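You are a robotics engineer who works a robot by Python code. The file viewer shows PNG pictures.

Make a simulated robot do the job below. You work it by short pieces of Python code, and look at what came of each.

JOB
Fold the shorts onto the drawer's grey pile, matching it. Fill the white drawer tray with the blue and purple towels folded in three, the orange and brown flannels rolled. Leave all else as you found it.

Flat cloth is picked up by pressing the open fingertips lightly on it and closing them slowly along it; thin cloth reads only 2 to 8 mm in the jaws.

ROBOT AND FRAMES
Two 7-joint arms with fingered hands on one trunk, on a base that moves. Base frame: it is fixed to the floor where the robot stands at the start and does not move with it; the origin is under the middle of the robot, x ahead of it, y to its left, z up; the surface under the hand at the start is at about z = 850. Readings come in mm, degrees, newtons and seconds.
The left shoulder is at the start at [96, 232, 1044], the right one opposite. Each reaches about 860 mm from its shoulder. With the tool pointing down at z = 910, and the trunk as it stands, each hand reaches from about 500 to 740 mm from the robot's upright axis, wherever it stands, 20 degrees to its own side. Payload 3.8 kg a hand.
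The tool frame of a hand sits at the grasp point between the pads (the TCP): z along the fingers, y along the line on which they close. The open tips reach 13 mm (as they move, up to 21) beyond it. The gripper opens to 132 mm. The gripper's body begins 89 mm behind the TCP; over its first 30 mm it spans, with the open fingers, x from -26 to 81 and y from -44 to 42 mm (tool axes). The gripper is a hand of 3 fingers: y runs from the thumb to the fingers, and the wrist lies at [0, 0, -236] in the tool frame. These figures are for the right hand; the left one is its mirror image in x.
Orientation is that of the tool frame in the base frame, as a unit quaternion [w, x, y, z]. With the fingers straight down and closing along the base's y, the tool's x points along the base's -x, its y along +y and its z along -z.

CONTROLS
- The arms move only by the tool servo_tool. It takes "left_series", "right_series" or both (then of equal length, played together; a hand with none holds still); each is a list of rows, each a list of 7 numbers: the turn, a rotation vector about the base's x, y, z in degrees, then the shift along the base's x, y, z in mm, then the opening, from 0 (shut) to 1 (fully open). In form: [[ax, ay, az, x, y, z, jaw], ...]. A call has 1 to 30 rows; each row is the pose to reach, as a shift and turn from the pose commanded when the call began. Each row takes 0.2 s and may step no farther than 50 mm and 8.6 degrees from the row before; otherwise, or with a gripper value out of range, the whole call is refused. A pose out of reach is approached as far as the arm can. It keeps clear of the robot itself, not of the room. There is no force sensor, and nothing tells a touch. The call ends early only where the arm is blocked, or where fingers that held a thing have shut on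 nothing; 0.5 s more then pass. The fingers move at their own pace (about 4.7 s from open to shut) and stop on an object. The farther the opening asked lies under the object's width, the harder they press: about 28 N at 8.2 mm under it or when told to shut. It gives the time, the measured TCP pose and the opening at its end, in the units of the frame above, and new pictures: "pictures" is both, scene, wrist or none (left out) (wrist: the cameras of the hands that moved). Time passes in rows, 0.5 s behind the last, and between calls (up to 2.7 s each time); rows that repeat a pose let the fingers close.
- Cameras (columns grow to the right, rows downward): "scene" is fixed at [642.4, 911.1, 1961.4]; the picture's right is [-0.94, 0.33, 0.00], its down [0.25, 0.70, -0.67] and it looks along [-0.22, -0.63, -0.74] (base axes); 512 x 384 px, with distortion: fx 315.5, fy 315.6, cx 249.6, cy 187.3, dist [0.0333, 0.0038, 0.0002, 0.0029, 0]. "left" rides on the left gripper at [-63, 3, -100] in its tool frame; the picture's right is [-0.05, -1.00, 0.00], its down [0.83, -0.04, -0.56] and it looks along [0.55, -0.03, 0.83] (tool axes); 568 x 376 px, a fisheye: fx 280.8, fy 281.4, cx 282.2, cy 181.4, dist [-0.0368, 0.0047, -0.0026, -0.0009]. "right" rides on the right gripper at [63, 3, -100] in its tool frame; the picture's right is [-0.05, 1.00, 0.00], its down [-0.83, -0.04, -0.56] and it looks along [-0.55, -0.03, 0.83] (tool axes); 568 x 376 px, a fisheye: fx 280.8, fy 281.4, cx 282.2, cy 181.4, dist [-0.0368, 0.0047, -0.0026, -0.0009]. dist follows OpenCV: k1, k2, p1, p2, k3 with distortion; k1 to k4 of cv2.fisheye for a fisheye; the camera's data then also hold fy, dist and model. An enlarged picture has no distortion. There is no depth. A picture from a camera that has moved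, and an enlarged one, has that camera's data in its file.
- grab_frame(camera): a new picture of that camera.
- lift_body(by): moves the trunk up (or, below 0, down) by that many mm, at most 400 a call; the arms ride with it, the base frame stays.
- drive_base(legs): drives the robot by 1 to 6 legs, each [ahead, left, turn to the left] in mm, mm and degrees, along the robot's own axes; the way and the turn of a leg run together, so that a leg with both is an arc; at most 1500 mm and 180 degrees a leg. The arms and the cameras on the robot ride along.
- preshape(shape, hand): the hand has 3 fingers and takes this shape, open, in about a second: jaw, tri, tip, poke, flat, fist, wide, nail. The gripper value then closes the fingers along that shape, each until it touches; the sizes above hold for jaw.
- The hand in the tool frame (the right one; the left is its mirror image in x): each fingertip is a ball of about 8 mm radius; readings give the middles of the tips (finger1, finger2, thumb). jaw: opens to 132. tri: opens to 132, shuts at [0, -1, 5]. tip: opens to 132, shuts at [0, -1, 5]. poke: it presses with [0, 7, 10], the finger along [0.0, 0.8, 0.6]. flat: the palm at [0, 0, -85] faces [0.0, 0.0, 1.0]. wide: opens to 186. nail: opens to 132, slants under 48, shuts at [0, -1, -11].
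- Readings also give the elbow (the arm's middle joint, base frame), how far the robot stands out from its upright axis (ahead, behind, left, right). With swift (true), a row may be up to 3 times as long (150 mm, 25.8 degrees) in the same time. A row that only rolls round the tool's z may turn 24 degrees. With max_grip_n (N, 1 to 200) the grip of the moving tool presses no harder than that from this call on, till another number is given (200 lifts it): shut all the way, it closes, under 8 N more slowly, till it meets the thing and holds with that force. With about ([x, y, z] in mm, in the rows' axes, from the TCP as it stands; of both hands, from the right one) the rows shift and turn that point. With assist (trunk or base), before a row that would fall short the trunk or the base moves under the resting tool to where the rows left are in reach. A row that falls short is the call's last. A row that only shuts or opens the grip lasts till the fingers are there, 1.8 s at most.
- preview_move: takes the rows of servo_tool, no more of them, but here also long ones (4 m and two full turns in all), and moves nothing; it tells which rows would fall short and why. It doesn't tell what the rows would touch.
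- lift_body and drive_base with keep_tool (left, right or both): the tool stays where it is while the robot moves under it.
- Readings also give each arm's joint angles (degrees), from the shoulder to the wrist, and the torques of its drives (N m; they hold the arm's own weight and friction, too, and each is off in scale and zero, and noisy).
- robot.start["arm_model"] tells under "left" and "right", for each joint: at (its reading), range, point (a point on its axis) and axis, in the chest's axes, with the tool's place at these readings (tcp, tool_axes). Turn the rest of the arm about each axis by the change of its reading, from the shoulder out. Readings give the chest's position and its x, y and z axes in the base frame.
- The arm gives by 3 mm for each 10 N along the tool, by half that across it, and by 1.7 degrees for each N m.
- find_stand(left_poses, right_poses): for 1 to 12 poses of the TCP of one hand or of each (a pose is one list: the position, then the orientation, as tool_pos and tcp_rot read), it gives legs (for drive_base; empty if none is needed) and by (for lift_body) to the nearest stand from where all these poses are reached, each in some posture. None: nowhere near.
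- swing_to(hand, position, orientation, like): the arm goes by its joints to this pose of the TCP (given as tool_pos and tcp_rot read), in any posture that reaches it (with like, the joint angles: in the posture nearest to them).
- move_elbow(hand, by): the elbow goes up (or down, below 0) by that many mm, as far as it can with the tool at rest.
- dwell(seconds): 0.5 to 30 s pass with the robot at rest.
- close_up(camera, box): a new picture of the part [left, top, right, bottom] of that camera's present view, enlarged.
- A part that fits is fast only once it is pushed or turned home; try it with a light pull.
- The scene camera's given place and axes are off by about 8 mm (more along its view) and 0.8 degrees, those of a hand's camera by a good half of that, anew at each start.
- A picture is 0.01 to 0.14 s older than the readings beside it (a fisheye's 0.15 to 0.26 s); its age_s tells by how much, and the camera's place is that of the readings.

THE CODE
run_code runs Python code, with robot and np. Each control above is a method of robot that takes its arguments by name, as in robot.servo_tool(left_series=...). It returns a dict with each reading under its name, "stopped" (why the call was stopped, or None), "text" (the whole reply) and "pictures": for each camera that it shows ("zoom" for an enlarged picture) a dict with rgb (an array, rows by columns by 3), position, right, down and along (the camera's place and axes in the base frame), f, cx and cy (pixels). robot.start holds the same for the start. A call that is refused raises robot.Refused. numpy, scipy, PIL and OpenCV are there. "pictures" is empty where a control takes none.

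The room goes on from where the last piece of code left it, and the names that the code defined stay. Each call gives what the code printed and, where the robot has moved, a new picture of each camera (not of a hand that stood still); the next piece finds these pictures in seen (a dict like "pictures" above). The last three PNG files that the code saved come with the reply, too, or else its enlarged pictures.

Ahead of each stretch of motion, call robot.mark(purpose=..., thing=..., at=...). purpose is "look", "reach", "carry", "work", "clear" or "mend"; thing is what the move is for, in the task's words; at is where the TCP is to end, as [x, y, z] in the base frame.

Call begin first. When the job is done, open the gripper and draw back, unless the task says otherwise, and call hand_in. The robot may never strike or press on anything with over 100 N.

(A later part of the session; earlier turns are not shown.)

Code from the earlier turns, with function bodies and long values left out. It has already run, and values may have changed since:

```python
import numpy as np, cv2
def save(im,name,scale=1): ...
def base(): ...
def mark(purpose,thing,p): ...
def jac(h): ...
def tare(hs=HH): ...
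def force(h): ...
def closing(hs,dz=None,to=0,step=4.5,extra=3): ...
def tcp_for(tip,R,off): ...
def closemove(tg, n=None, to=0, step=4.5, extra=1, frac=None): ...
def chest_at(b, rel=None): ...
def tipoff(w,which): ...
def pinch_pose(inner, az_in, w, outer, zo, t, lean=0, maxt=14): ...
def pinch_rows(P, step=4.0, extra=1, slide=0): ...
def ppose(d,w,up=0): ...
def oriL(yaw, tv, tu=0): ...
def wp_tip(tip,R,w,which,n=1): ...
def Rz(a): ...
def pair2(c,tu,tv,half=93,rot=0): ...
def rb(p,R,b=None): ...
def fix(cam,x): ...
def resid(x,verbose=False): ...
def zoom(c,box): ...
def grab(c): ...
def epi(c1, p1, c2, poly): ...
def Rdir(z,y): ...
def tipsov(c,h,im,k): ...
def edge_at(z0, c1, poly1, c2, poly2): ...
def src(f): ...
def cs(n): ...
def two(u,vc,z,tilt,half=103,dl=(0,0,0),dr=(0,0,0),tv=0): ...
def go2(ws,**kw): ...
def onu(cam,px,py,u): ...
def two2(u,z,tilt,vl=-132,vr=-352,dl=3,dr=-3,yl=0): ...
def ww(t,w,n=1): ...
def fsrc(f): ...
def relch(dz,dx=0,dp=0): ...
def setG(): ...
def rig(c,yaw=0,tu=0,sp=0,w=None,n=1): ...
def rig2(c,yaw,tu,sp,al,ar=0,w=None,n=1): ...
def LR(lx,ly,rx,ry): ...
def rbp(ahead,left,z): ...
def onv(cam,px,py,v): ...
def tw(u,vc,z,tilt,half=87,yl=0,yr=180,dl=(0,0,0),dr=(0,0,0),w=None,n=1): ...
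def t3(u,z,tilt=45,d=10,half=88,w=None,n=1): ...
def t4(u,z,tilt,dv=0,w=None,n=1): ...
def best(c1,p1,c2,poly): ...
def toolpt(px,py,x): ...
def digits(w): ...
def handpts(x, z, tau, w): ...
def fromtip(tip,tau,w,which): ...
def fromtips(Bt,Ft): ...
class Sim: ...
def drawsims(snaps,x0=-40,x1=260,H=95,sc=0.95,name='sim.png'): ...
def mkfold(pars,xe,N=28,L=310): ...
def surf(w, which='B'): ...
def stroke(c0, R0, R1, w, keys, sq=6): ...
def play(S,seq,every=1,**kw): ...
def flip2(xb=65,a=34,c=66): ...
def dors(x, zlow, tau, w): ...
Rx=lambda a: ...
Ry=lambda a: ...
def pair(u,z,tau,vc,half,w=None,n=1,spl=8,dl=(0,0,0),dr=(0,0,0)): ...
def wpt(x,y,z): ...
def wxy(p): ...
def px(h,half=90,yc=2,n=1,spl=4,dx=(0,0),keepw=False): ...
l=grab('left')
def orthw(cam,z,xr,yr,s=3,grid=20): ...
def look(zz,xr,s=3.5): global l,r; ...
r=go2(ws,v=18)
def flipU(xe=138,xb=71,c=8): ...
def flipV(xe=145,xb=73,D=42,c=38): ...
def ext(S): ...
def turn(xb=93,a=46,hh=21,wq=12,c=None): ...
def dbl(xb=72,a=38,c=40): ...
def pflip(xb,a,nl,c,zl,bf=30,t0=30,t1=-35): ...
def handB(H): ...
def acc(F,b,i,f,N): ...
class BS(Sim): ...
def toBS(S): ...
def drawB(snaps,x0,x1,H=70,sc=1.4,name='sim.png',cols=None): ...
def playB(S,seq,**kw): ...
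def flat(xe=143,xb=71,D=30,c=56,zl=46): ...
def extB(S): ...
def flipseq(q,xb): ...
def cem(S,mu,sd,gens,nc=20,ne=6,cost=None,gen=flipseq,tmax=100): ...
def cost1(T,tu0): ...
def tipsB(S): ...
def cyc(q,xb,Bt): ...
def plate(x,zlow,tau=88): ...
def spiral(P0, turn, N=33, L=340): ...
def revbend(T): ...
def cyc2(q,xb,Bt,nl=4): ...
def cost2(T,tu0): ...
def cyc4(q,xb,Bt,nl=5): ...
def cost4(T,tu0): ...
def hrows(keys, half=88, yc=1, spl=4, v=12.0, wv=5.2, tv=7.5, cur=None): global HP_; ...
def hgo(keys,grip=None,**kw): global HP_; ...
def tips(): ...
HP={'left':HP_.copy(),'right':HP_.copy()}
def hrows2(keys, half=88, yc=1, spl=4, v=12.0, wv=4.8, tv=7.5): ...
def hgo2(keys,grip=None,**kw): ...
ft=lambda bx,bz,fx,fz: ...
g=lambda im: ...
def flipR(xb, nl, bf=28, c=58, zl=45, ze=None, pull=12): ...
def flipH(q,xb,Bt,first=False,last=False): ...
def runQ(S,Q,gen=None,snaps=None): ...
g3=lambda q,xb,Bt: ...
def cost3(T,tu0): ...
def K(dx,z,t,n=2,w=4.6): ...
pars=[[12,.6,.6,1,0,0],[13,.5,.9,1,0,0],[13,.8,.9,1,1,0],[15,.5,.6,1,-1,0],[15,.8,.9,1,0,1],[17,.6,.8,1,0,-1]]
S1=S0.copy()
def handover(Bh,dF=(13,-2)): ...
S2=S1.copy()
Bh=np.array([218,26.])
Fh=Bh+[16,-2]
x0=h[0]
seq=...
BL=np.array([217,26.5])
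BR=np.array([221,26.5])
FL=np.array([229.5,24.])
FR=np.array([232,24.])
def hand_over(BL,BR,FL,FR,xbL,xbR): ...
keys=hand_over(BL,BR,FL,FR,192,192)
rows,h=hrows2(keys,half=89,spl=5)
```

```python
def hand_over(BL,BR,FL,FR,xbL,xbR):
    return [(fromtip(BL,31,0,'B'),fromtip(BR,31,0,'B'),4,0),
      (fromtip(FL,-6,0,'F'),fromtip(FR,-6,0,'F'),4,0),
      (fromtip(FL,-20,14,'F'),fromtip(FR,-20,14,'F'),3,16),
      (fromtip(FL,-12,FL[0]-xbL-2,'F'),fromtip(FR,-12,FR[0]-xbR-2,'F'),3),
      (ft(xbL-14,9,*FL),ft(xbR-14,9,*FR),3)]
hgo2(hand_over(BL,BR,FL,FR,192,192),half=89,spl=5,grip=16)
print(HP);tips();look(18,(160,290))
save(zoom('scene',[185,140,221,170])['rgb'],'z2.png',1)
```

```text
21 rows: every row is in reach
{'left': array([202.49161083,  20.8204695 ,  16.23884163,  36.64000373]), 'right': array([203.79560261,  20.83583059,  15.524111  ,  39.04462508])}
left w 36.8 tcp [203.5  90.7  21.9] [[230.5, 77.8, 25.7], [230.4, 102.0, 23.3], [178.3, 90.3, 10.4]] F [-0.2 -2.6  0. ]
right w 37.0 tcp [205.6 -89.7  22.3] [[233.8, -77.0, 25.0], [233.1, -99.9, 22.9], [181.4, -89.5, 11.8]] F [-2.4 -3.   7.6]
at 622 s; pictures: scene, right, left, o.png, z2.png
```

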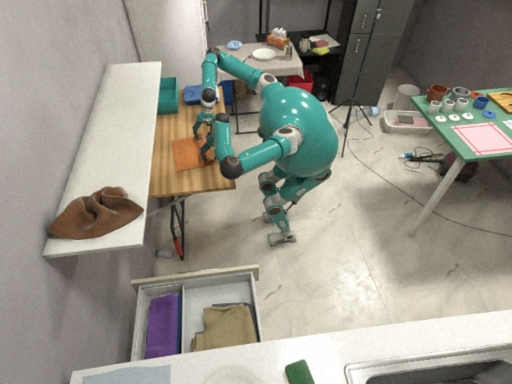

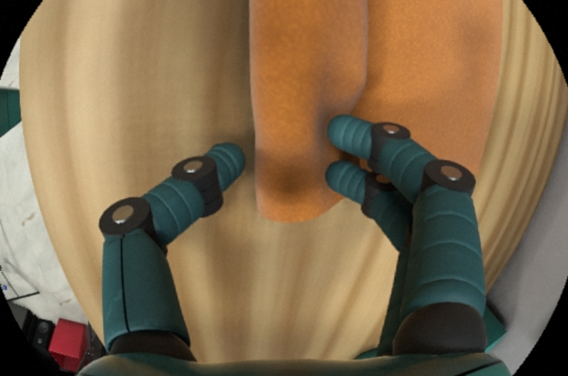

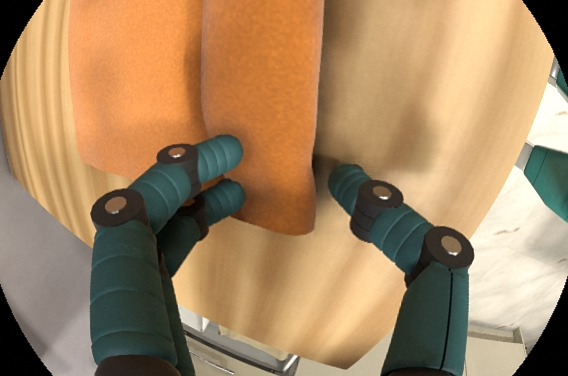

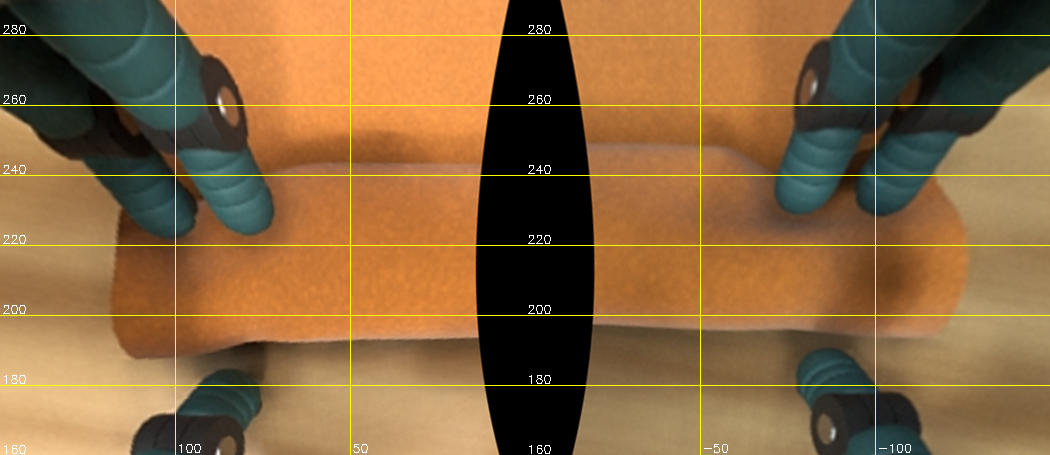

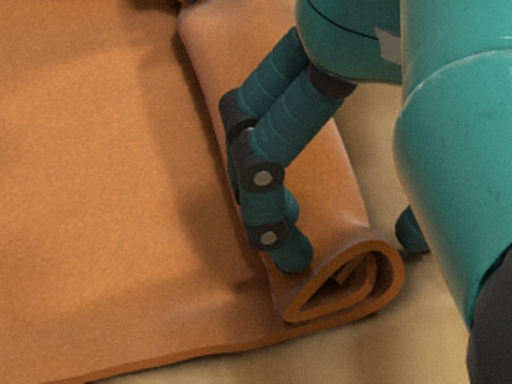

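```python
S3=BS(pars,L=340,N=37)
for b in range(6): S3.X[b]=spiral([78,82,86,80,84,88][b],[590,600,580,570,600,580][b],N=37)
for b in range(6): S3.X[b,:,0]+=200-S3.X[b,:,0].min()
S3.H=np.tile(np.array(fromtip((222,50),-6,0,'F')),(6,1));S3.go(fromtip((222,24),-6,0,'F'),.3);S3.go(fromtip((230,24),-6,0,'F'),.3)
print(ext(S3),S3.turn())
for b in range(6): S3.X[b,:,0]+=193-S3.X[b,:,0].min()
S3.go(fromtip((230,24),-20,14,'F'),.2);S3.go(fromtip((230,24),-12,36,'F'),.2);S3.go(ft(178,9,230,24),.2);print(ext(S3),S3.turn())
S4=S3.copy()
h=ft(205,11.5,226,24);x0=h[0];print(h)
seq=[(ft(190,9,228,24),.3),(h,.5),(list(h[:3])+[0],.2),([x0-5,33,12,0],.3),([x0+9,40,-5,0],.3),([x0+26,43,-21,0],.3),([x0+40,38,-30,0],.3),([x0+52,29,-38,0],.3),(ft(x0+44,29,x0+80,21),.5),(ft(x0+44,60,x0+80,60),.3),(ft(x0+44,60,x0+80,60),.5)]
playB(S4,seq,x0=170,x1=320,H=70,sc=1.2);print(ext(S4))
```

```text
[(194, 248, 18, 394), (193, 246, 19, 385), (195, 249, 19, 386), (192, 246, 20, 398), (193, 246, 20, 381), (193, 248, 19, 382)] [540. 540. 544. 543. 540. 541.]
[(191, 245, 18, 391), (191, 245, 20, 383), (190, 245, 20, 382), (194, 244, 23, 397), (193, 248, 22, 379), (195, 249, 23, 380)] [540. 541. 548. 555. 540. 540.]
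[np.float64(213.19832263104541), np.float64(21.61681797984368), np.float64(30.76271953423892), np.float64(7.438698819699873)]
[(228, 281, 25, 394), (229, 283, 28, 387), (228, 280, 28, 391), (225, 277, 31, 394), (221, 273, 31, 381), (235, 285, 34, 383)]
at 622 s; pictures: sim.png
```

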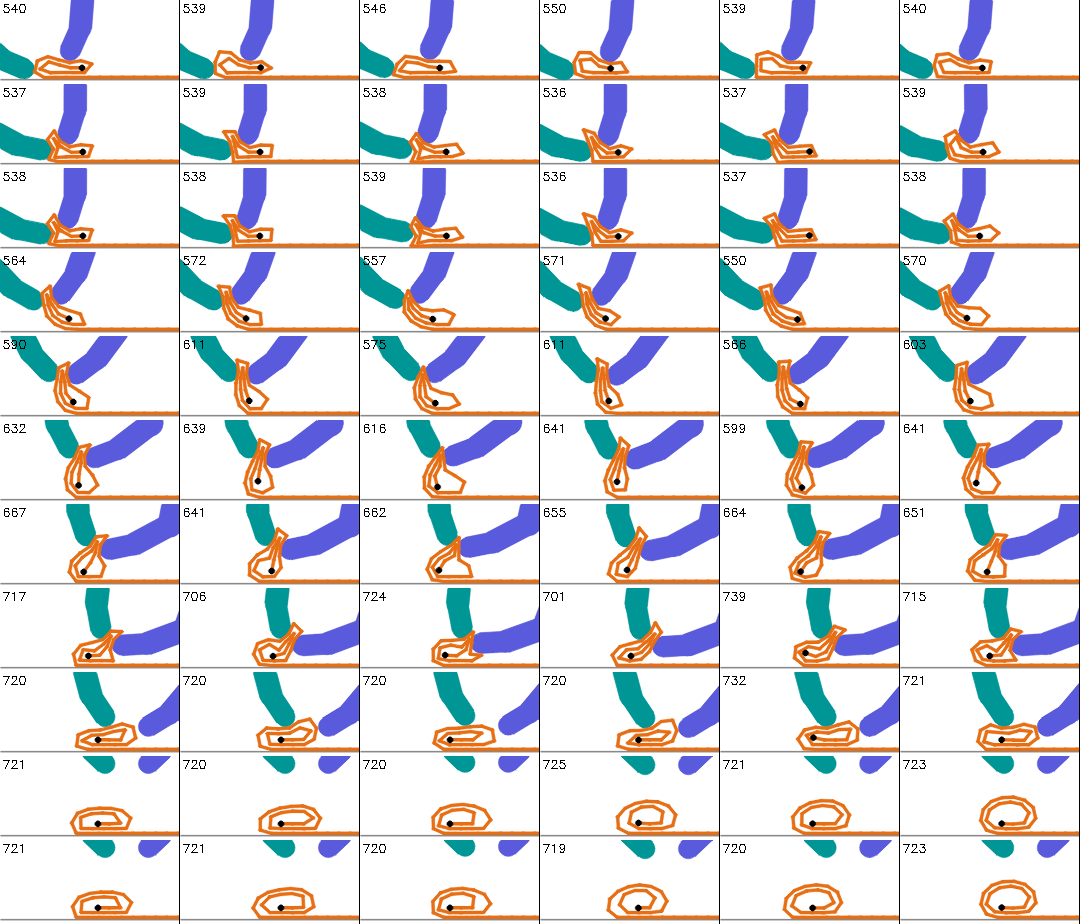

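```python
S4=S3.copy();pb=40
h=ft(205,11.5,226,24);x0=h[0]-pb
seq=[(ft(190,9,228,24),.3),(h,.5),(list(h[:3])+[0],.2),([x0+pb-12,31,18,0],.3),([x0-5,33,8,0],.5),([x0+9,40,-5,0],.3),([x0+26,43,-21,0],.3),([x0+40,38,-30,0],.3),([x0+54,29,-38,0],.3),(ft(x0+46,29,x0+82,21),.5),(ft(x0+44,60,x0+80,60),.3),(ft(x0+44,60,x0+80,60),.5)]
playB(S4,seq,x0=140,x1=290,H=70,sc=1.2);print(ext(S4))
```

```text
[(188, 241, 25, 353), (191, 245, 28, 346), (189, 241, 28, 351), (184, 239, 31, 353), (182, 235, 31, 340), (195, 244, 34, 342)]
at 622 s; pictures: sim.png
```

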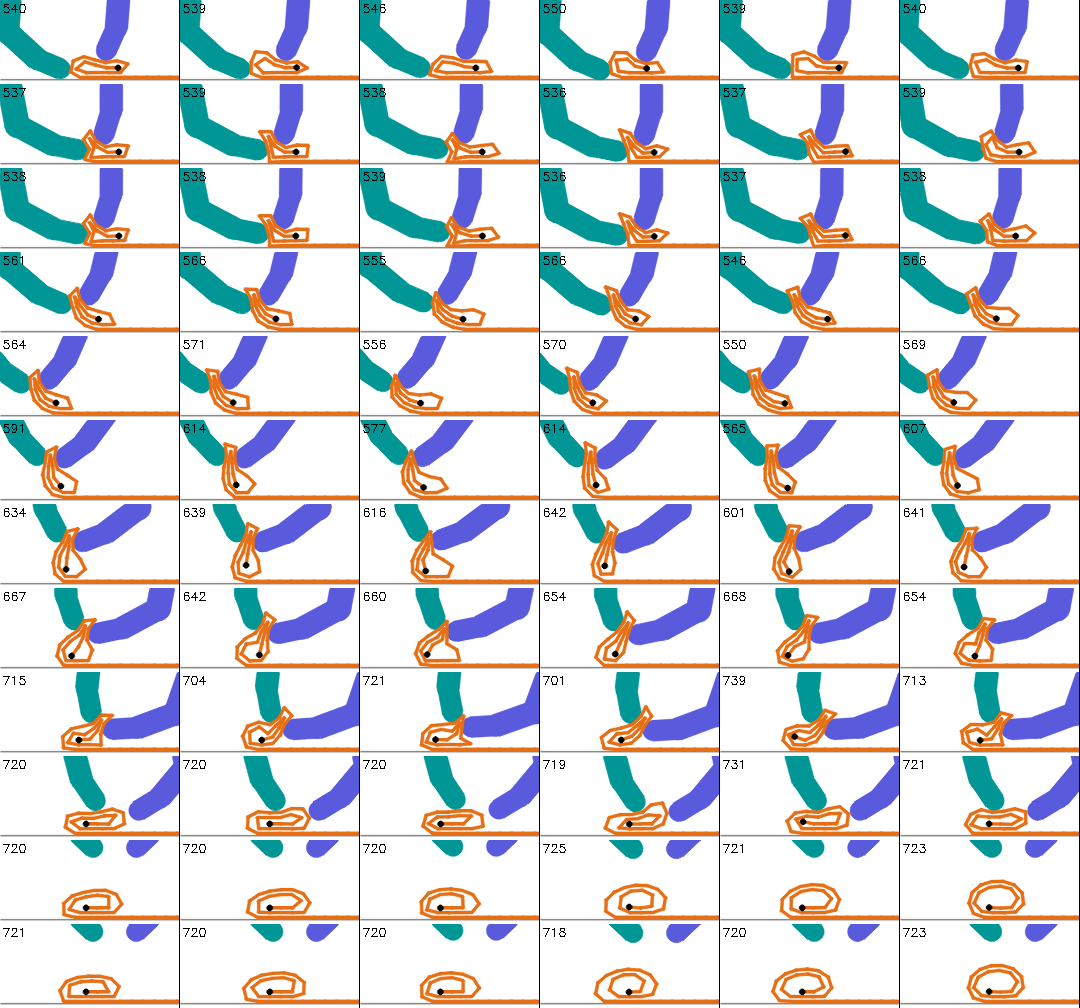

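```python
hL=ft(205,11.5,226,23.5);hR=ft(207,11.5,228,23.5)
keys=[(hL,hR,7,'close'),(hL,hR,2,0)]
hgo2(keys,half=89,spl=5,grip=16)
print(HP);tips();look(20,(160,290))
```

```text
9 rows: every row is in reach
{'left': array([213.26737478,  21.40709414,  29.7448813 ,   7.18677324]), 'right': array([215.26737478,  21.40709414,  29.7448813 ,   7.18677324])}
left w 12.0 tcp [213.9  90.6  22.3] [[225.0, 78.7, 24.9], [228.2, 102.0, 22.6], [206.1, 90.3, 15.8]] F [-1.3 -3.7  0.9]
right w 13.0 tcp [215.8 -89.4  22.9] [[228.0, -76.3, 26.8], [232.2, -100.2, 25.6], [207.8, -88.7, 16.6]] F [-4.8 -4.   8.6]
at 625 s; pictures: scene, right, left, o.png
```

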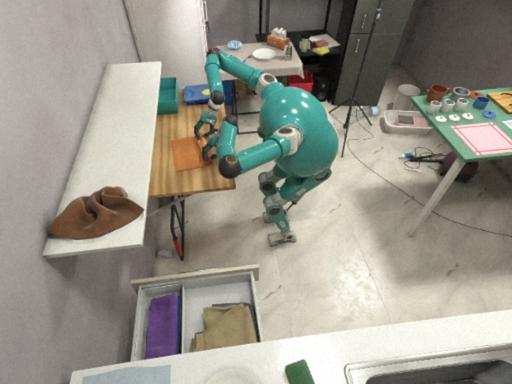

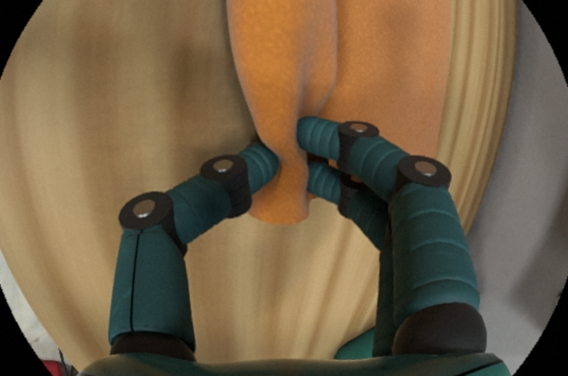

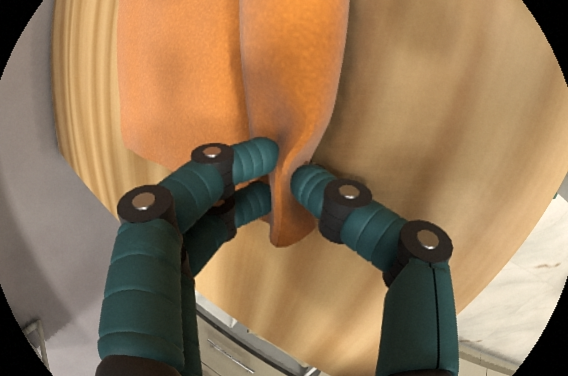

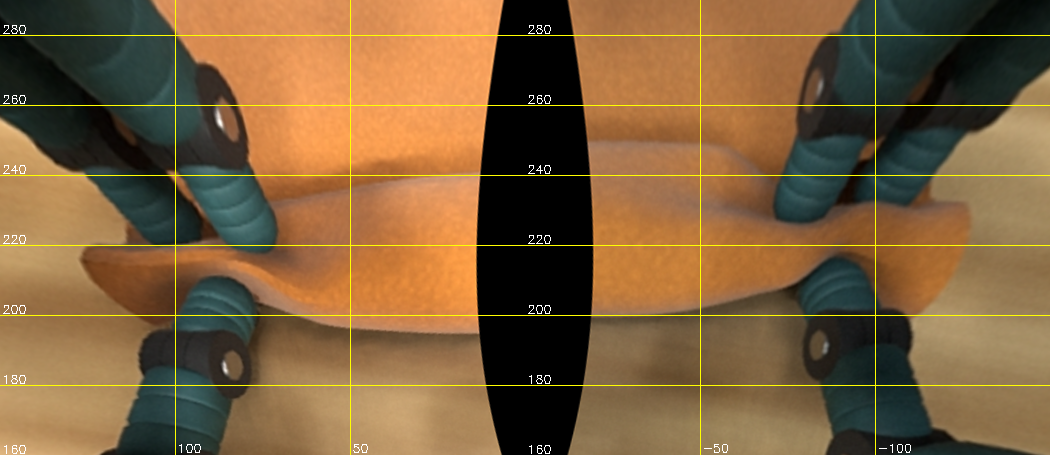

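```python
xL,xR=173.3,175
keys=[K(28,30,20),K(-5,32,8,3),K(9,38,-5),K(24,40,-21),K(37,36,-30),K(49,28,-38)]
hgo2(keys,half=90,spl=5)
print(HP);tips();look(20,(160,290))
save(np.hstack([l['rgb'],r['rgb']]),'h.png',1.5)
save(zoom('scene',[170,125,240,185])['rgb'],'z2.png',1)
```

```text
14 rows: every row is in reach
{'left': array([222.3,  28. , -38. ,   4.6]), 'right': array([224. ,  28. , -38. ,   4.6])}
left w 9.8 tcp [223.1  92.   28.4] [[228.7, 80.5, 22.0], [227.5, 103.0, 18.9], [212.0, 90.9, 34.0]] F [ 2.5 -5.  -8.9]
right w 10.2 tcp [225.2 -90.9  28.6] [[230.4, -78.4, 20.6], [229.4, -102.1, 18.7], [213.9, -90.4, 34.1]] F [-0.2  0.9 -7.1]
at 629 s; pictures: scene, right, left, o.png, h.png, z2.png
```

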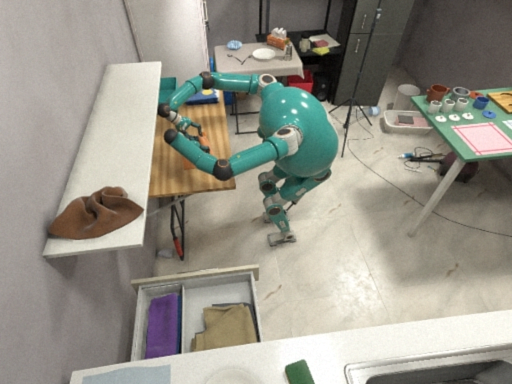

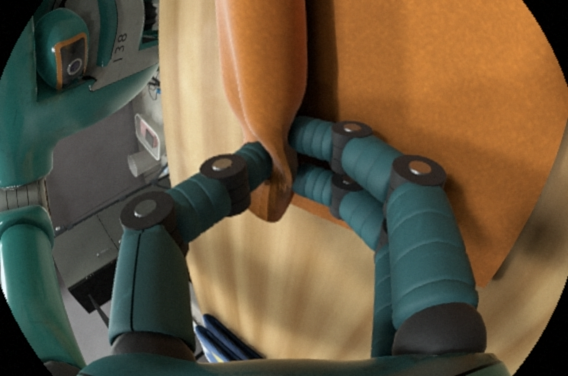

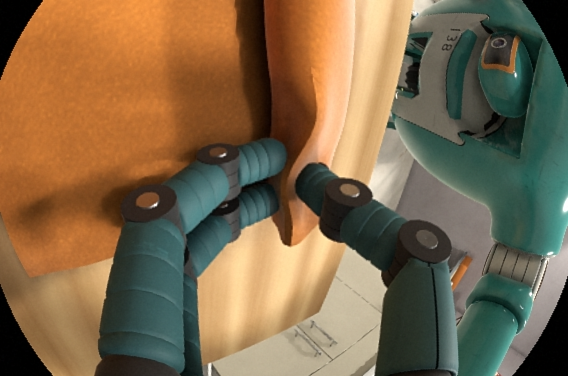

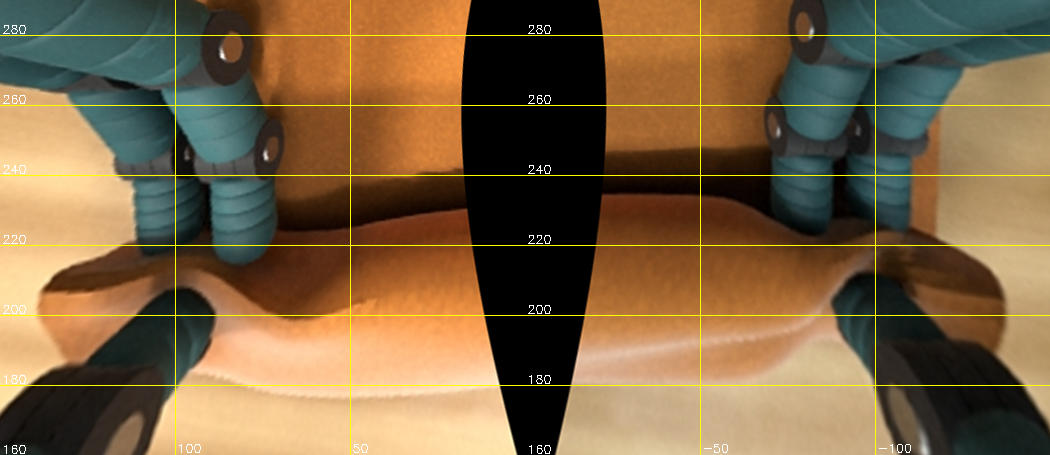

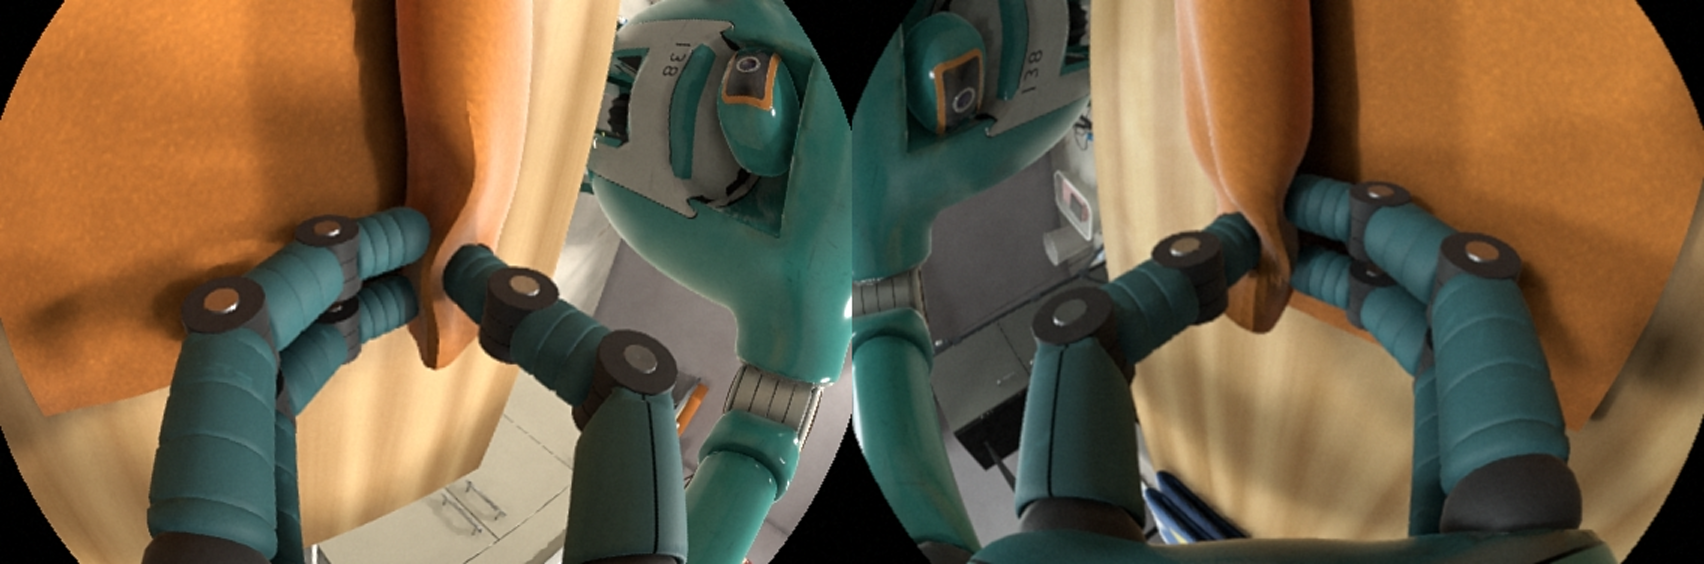

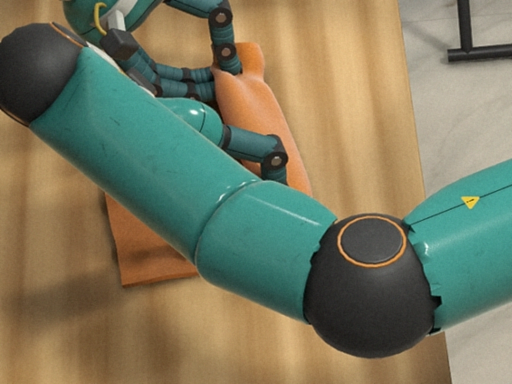

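```python
BL=np.array([226,29.5]);BR=np.array([227,29.5])
keys=[K(58,28,-38,1),
      (ft(*BL+[-2,3],*BL+[24,-10]),ft(*BR+[-2,3],*BR+[24,-10]),3,14),
      (ft(*BL,*BL+[36,-6]),ft(*BR,*BR+[36,-6]),2),
      (fromtip(BL,12,21,'B'),fromtip(BR,12,21,'B'),2),
      (fromtip(BL,31,16,'B'),fromtip(BR,31,16,'B'),2)]
rows,h=hrows2(keys[:1],half=90,spl=5)
hgo2(keys,half=89.5,spl=5)
print(HP);tips();look(20,(160,360),3)
save(zoom('scene',[185,140,221,170])['rgb'],'z2.png',1)
```

```text
13 rows: every row is in reach
{'left': array([237.82558912,  41.85538109,  31.        ,  16.        ]), 'right': array([238.82558912,  41.85538109,  31.        ,  16.        ])}
left w 15.0 tcp [238.6  91.   42.6] [[254.2, 78.4, 47.3], [254.9, 102.1, 46.1], [227.2, 90.1, 30.4]] F [-1.  -0.9  0.7]
right w 15.5 tcp [239.6 -89.7  41.9] [[255.8, -77.3, 46.9], [256.4, -101.0, 45.5], [228.9, -88.7, 29.9]] F [-7.3 -5.6  7. ]
at 632 s; pictures: scene, right, left, o.png, z2.png
```

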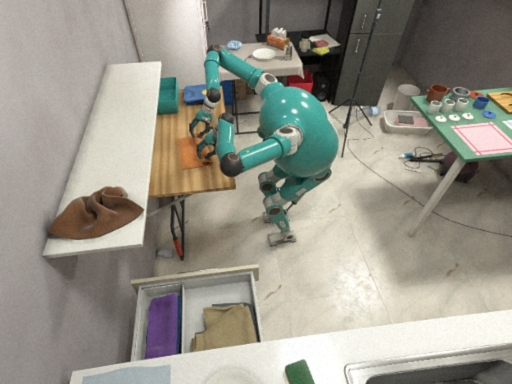

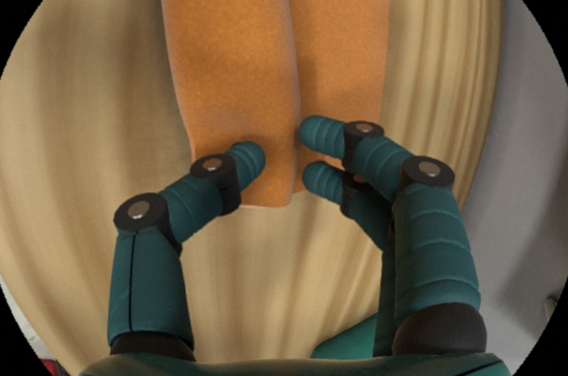

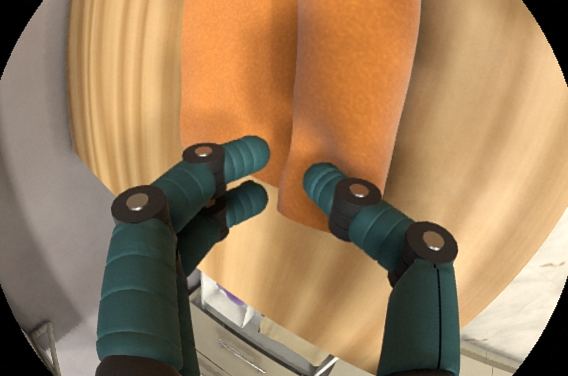

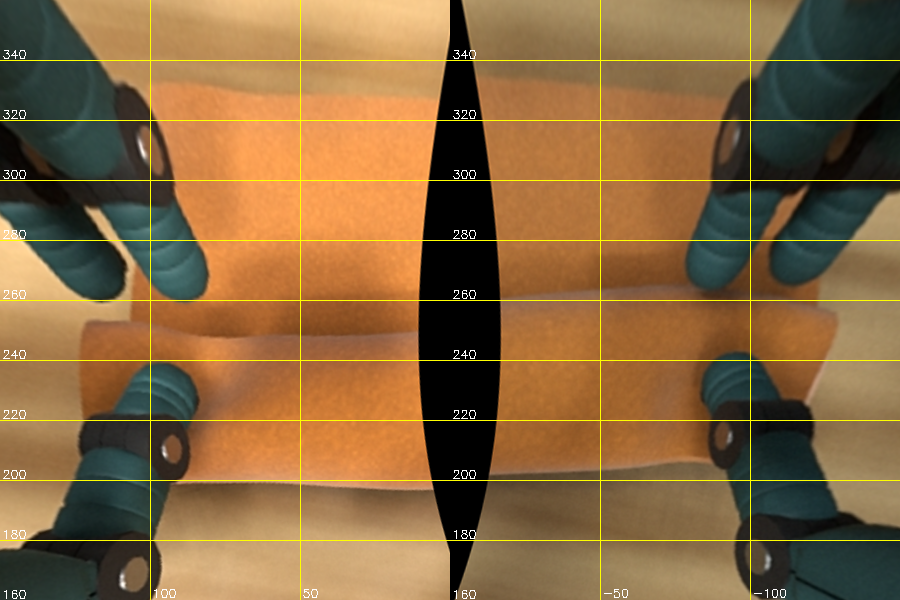

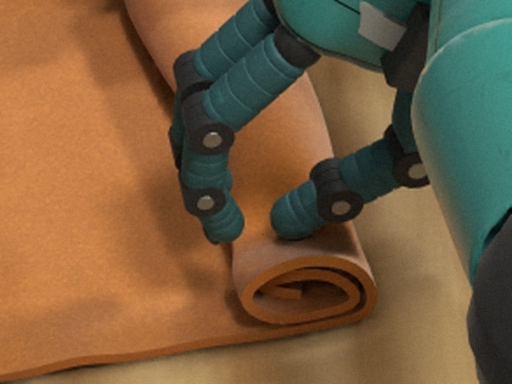

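```python
S5=S4.copy()
for b in range(6): S5.X[b,:,0]+=199-S5.X[b,:,0].min()
S5.H[:]=ft(190,50,240,55)
def flipseq5(xb,zF,bf=37,pb=45,zt=43,fw=55,zE=31):
    F=np.array([xb+bf,zF]);h=ft(F[0]-29,12,F[0]-3,zF-.5);x0=h[0]-pb
    return [(ft(xb-14,9,*F),.3),(h,.7),(list(h[:3])+[0],.2),([x0+pb-12,zt-9,20,0],.3),([x0-5,zt-7,8,0],.5),([x0+10,zt-2,-5,0],.3),([x0+27,zt,-21,0],.3),([x0+42,zt-4,-30,0],.3),([x0+fw,zE,-38,0],.3),(ft(x0+fw-6,zE+1,x0+fw+32,23),.5),(ft(x0+44,65,x0+84,65),.3),(ft(x0+44,65,x0+84,65),.5)]
playB(S5,flipseq5(199,27.5,pb=45,fw=58),x0=140,x1=290,H=72,sc=1.2);print(ext(S5))
```

```text
[(189, 247, 27, 317), (197, 251, 31, 317), (192, 252, 31, 307), (188, 249, 30, 322), (169, 236, 31, 301), (170, 225, 35, 305)]
at 632 s; pictures: sim.png
```

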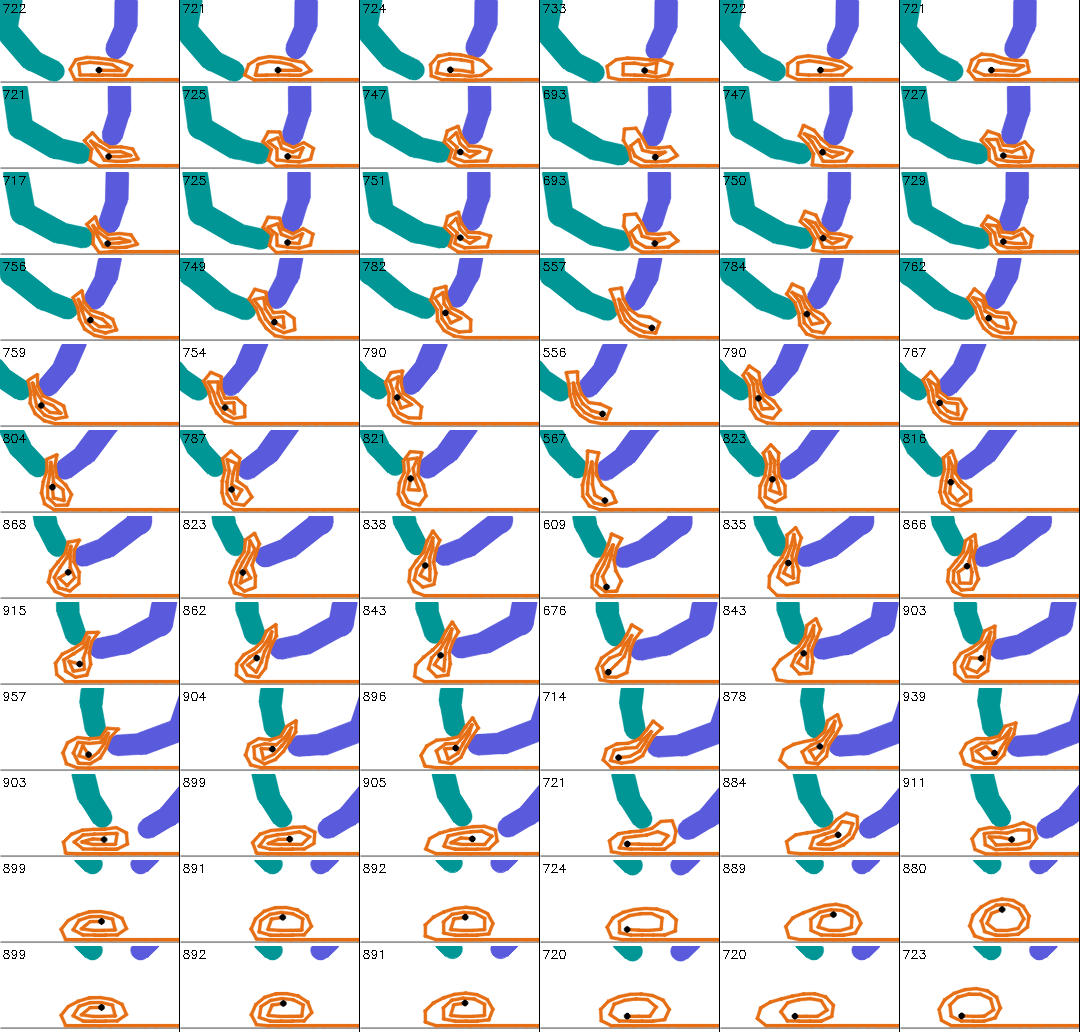

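```python
xbL,xbR=199,204
keys=[(ft(214,42,250,53),ft(217,42,253,53),2),
      (ft(xbL-12,36,xbL+39,45),ft(xbR-12,36,xbR+39,45),3),
      (ft(xbL-15,9,xbL+35,27.5),ft(xbR-15,9,xbR+36,27.5),3)]
hgo2(keys,half=89,spl=5)
print(HP);tips();look(20,(160,290))
save(zoom('scene',[185,140,221,170])['rgb'],'z2.png',1)
```

```text
8 rows: every row is in reach
{'left': array([207.43846003,  22.47037829,  20.30447371,  36.31275645]), 'right': array([212.96548667,  22.48027999,  19.93799174,  37.25172808])}
left w 35.5 tcp [207.5  90.5  24.4] [[232.7, 78.0, 29.2], [234.1, 101.2, 27.5], [185.1, 89.9, 13.2]] F [-1.2 -2.6  3.5]
right w 35.5 tcp [212.8 -89.3  27. ] [[239.0, -76.8, 31.7], [239.8, -100.9, 29.0], [191.8, -89.6, 16.7]] F [-8.5 -6.2 15. ]
at 634 s; pictures: scene, right, left, o.png, z2.png
```

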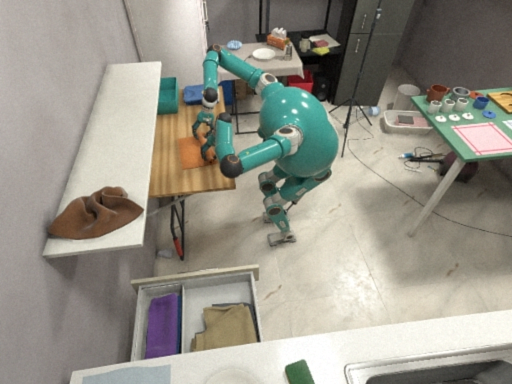

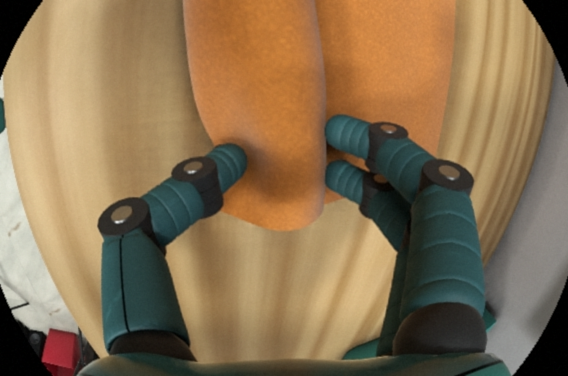

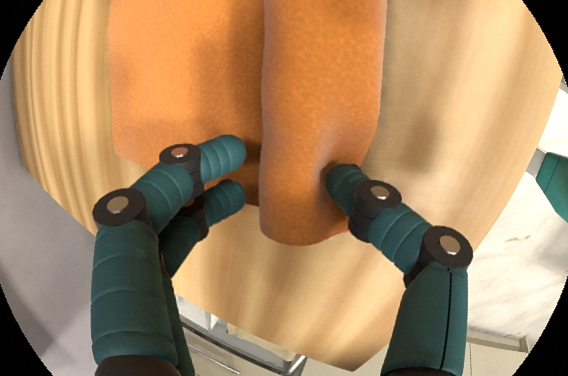

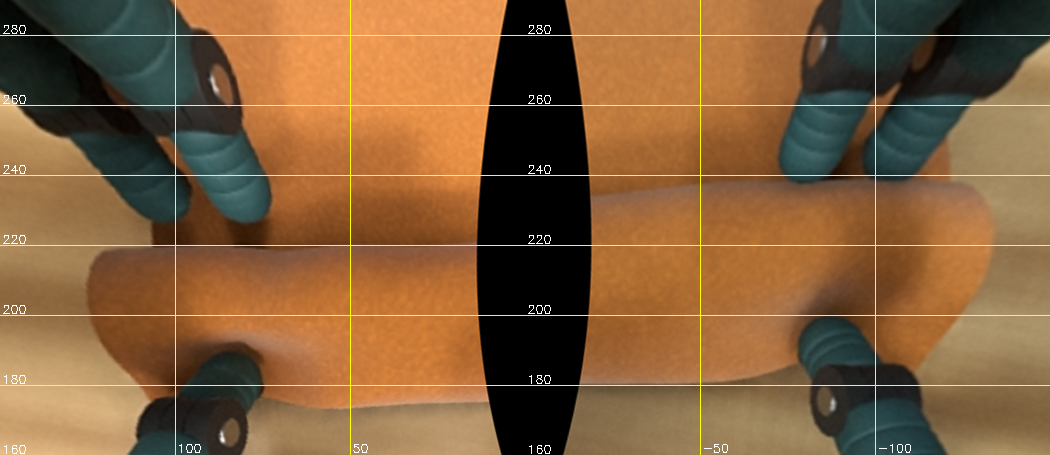

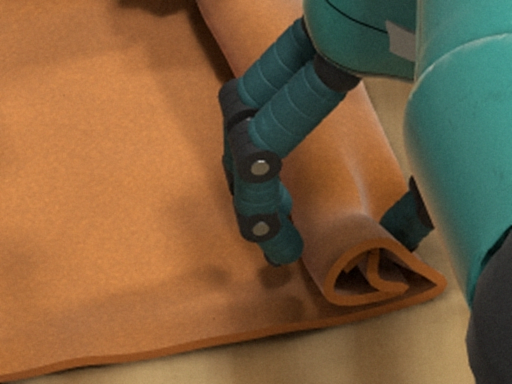

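```python
mark('mend','orange flannel',tuple(wpt(190,0,22)))
keys=[(ft(180,21,226,47),ft(185,22,234,50),3),
      (ft(166,18,211,46),ft(171,18,220,48),2),
      (ft(162,9,207,26),ft(167,9,216,26),3)]
print([np.round(k[0],0) for k in keys],[np.round(k[1],0) for k in keys])
hgo2(keys,half=89,spl=5)
print(HP);tips();look(20,(140,270))
save(zoom('scene',[185,140,221,170])['rgb'],'z2.png',1)
```

```text
[array([201.,  38.,  29.,  36.]), array([186.,  36.,  32.,  36.]), array([183.,  22.,  21.,  31.])] [array([207.,  40.,  30.,  39.]), array([193.,  37.,  31.,  40.]), array([190.,  22.,  19.,  35.])]
8 rows: every row is in reach
{'left': array([182.90969744,  21.70962442,  20.69545073,  31.10405388]), 'right': array([190.02502284,  21.75140475,  19.13364321,  34.86520992])}
left w 28.8 tcp [184.3  90.7  22.5] [[207.3, 78.6, 26.2], [208.2, 102.3, 24.9], [163.8, 90.0, 10.4]] F [-0.2 -4.8  1.5]
right w 34.8 tcp [191.7 -89.1  23.6] [[216.7, -76.4, 28.7], [218.9, -100.4, 26.7], [169.0, -88.6, 11.6]] F [-4.4 -4.9 11.8]
at 636 s; pictures: scene, right, left, o.png, z2.png
```

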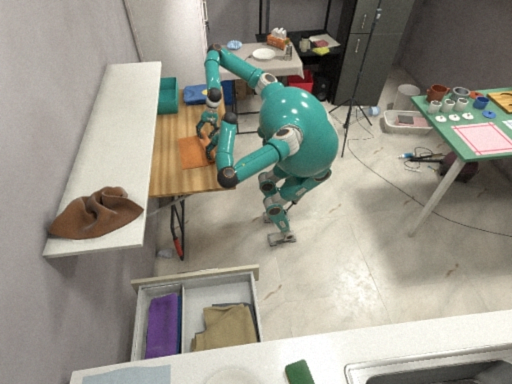

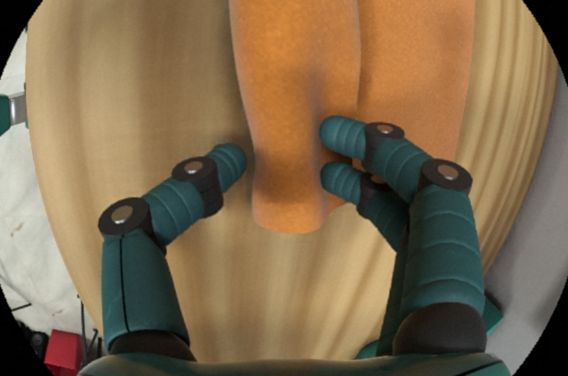

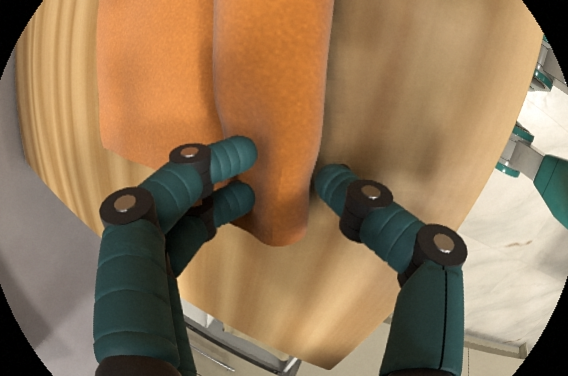

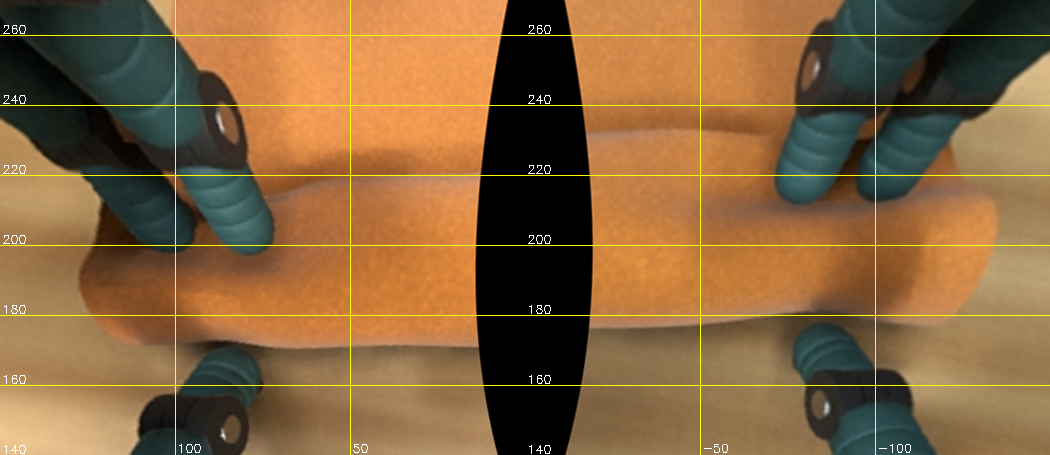

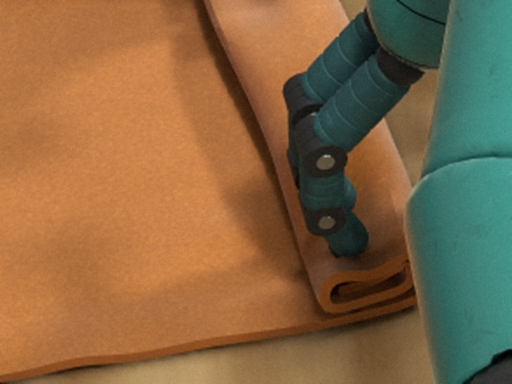

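```python
mark('work','orange flannel',tuple(wpt(230,0,29)))
hL=ft(181,12,204,25);hR=ft(188,12,212,25.5)
keys=[(hL,hR,6,'close'),(hL,hR,2,0)]
hgo2(keys,half=89,spl=5,grip=16)
print(HP);tips();look(20,(140,270))
```

```text
8 rows: every row is in reach
{'left': array([190.28574234,  22.41753277,  29.475889  ,   9.41968963]), 'right': array([197.79382442,  22.67208992,  29.35775354,  10.53633963])}
left w 12.8 tcp [190.9  90.5  22.8] [[201.8, 79.4, 25.3], [204.3, 101.3, 24.6], [182.5, 90.2, 16.4]] F [ 1.8 -3.7 -0.7]
right w 14.5 tcp [198.4 -89.3  23.4] [[211.4, -77.4, 27.0], [213.7, -101.4, 24.7], [189.8, -89.7, 17.3]] F [-6.6 -3.8 10.5]
at 638 s; pictures: scene, right, left, o.png
```

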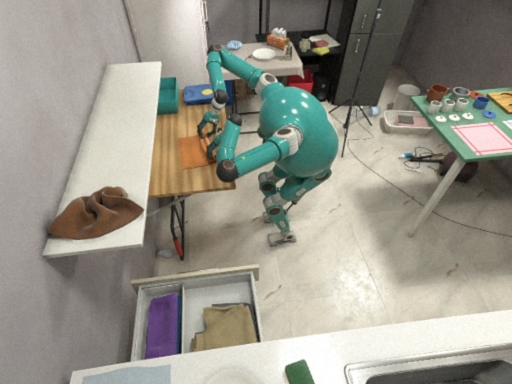

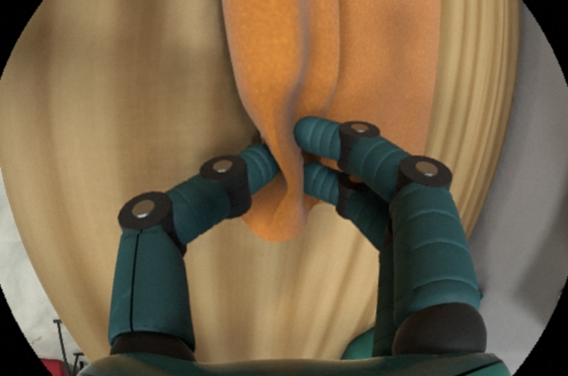

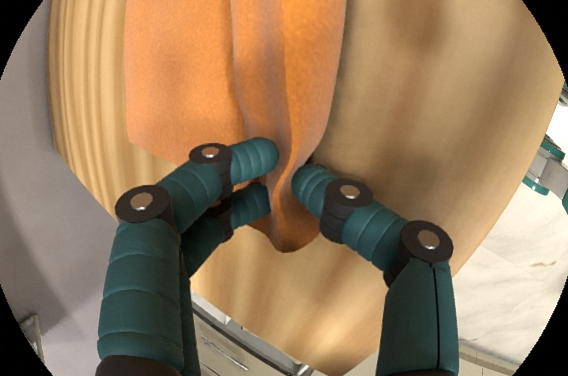

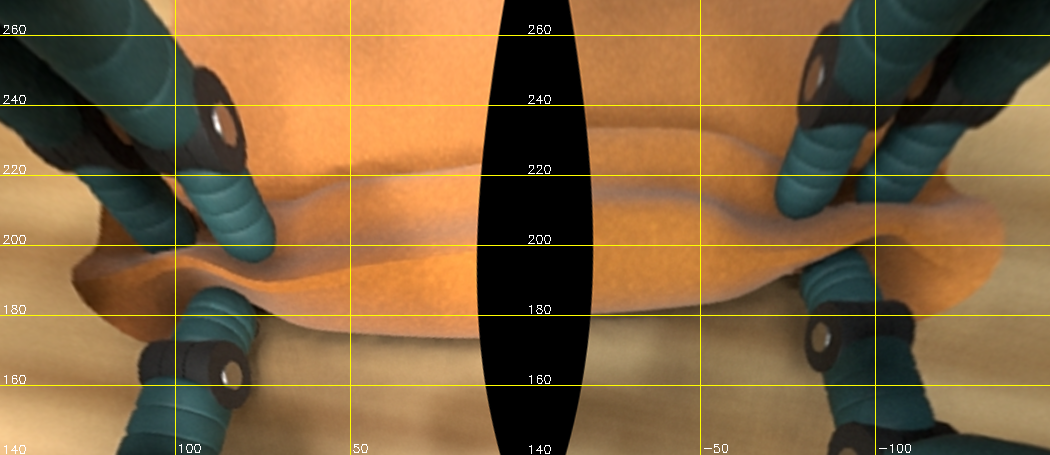

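```python
xL,xR=170.3,176
keys=[K(10,30,20),K(-5,33,8,2),K(9,39,-5),K(24,41,-21),K(38,37,-30),K(50,31,-37),K(58,29,-38,1)]
hgo2(keys,half=90,spl=5)
print(HP);tips();look(20,(160,290))
save(zoom('scene',[170,125,240,185])['rgb'],'z2.png',1)
```

```text
14 rows: every row is in reach
{'left': array([228.3,  29. , -38. ,   4.6]), 'right': array([234. ,  29. , -38. ,   4.6])}
left w 10.0 tcp [228.9  91.5  28.7] [[233.6, 79.7, 21.8], [233.4, 103.1, 20.6], [218.2, 90.7, 33.3]] F [ 1.  -6.4 -8.7]
right w 10.5 tcp [235.3 -90.1  28.9] [[241.6, -78.0, 20.6], [240.2, -102.2, 19.0], [225.5, -90.3, 33.4]] F [-2.8  1.4 -7.4]
at 641 s; pictures: scene, right, left, o.png, z2.png
```

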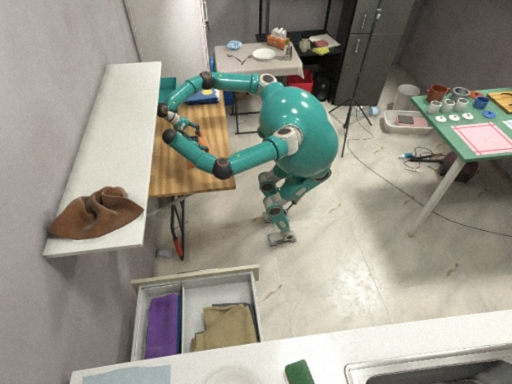

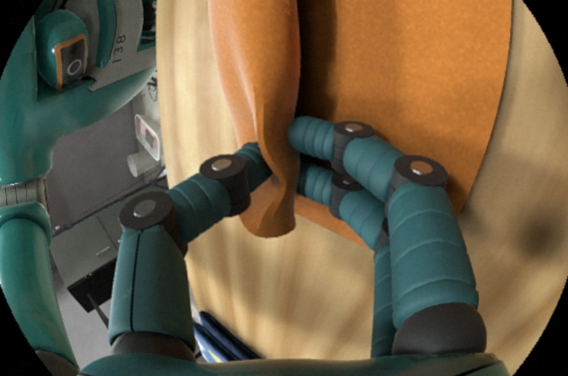

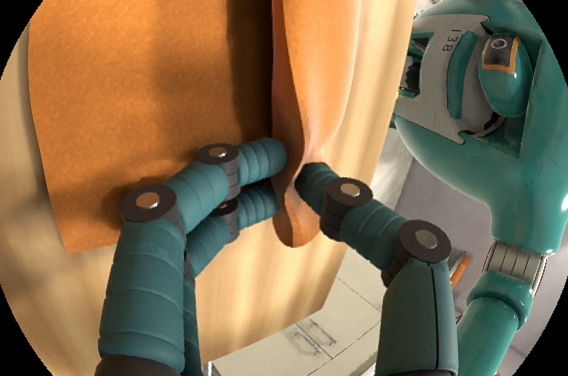

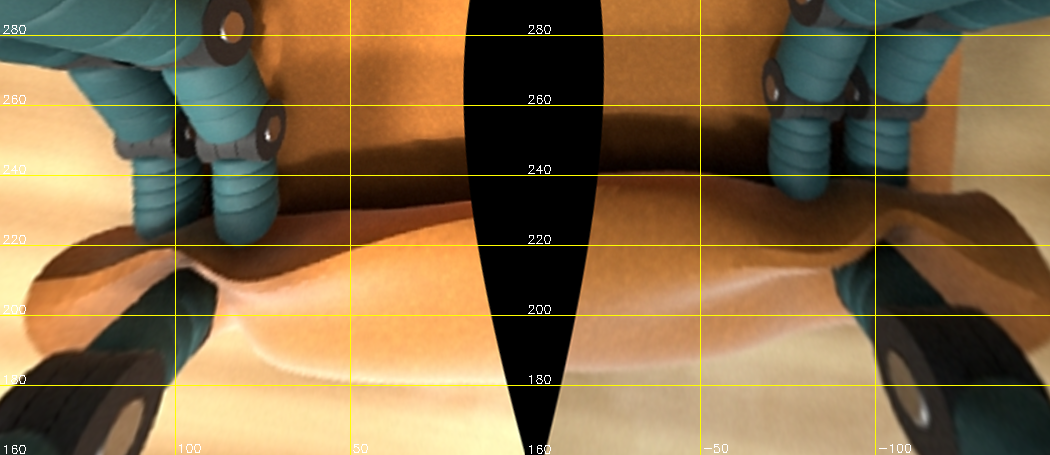

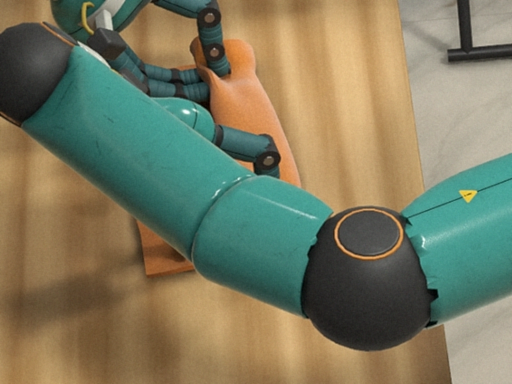

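```python
BL=np.array([225,30.]);BR=np.array([231,30.])
keys=[(ft(*BL+[-2,2.5],*BL+[24,-10]),ft(*BR+[-2,2.5],*BR+[24,-10]),3,14),
      (ft(*BL,*BL+[36,-6]),ft(*BR,*BR+[36,-6]),2),
      (fromtip(BL,12,21,'B'),fromtip(BR,12,21,'B'),2),
      (fromtip(BL,31,16,'B'),fromtip(BR,31,16,'B'),2)]
hgo2(keys,half=89.5,spl=5)
print(HP);tips();look(20,(160,360),3)
save(zoom('scene',[185,140,221,170])['rgb'],'z2.png',1)
```

```text
12 rows: every row is in reach
{'left': array([236.82558912,  42.35538109,  31.        ,  16.        ]), 'right': array([242.82558912,  42.35538109,  31.        ,  16.        ])}
left w 15.5 tcp [238.5  91.3  43. ] [[252.9, 79.1, 47.9], [254.8, 102.6, 46.0], [226.7, 90.3, 31.3]] F [-1.1 -0.1  0.2]
right w 13.8 tcp [244.6 -89.8  42.5] [[260.2, -77.1, 46.7], [260.6, -101.8, 45.5], [232.7, -89.7, 29.9]] F [-6.6 -5.1  6.6]
at 644 s; pictures: scene, right, left, o.png, z2.png
```

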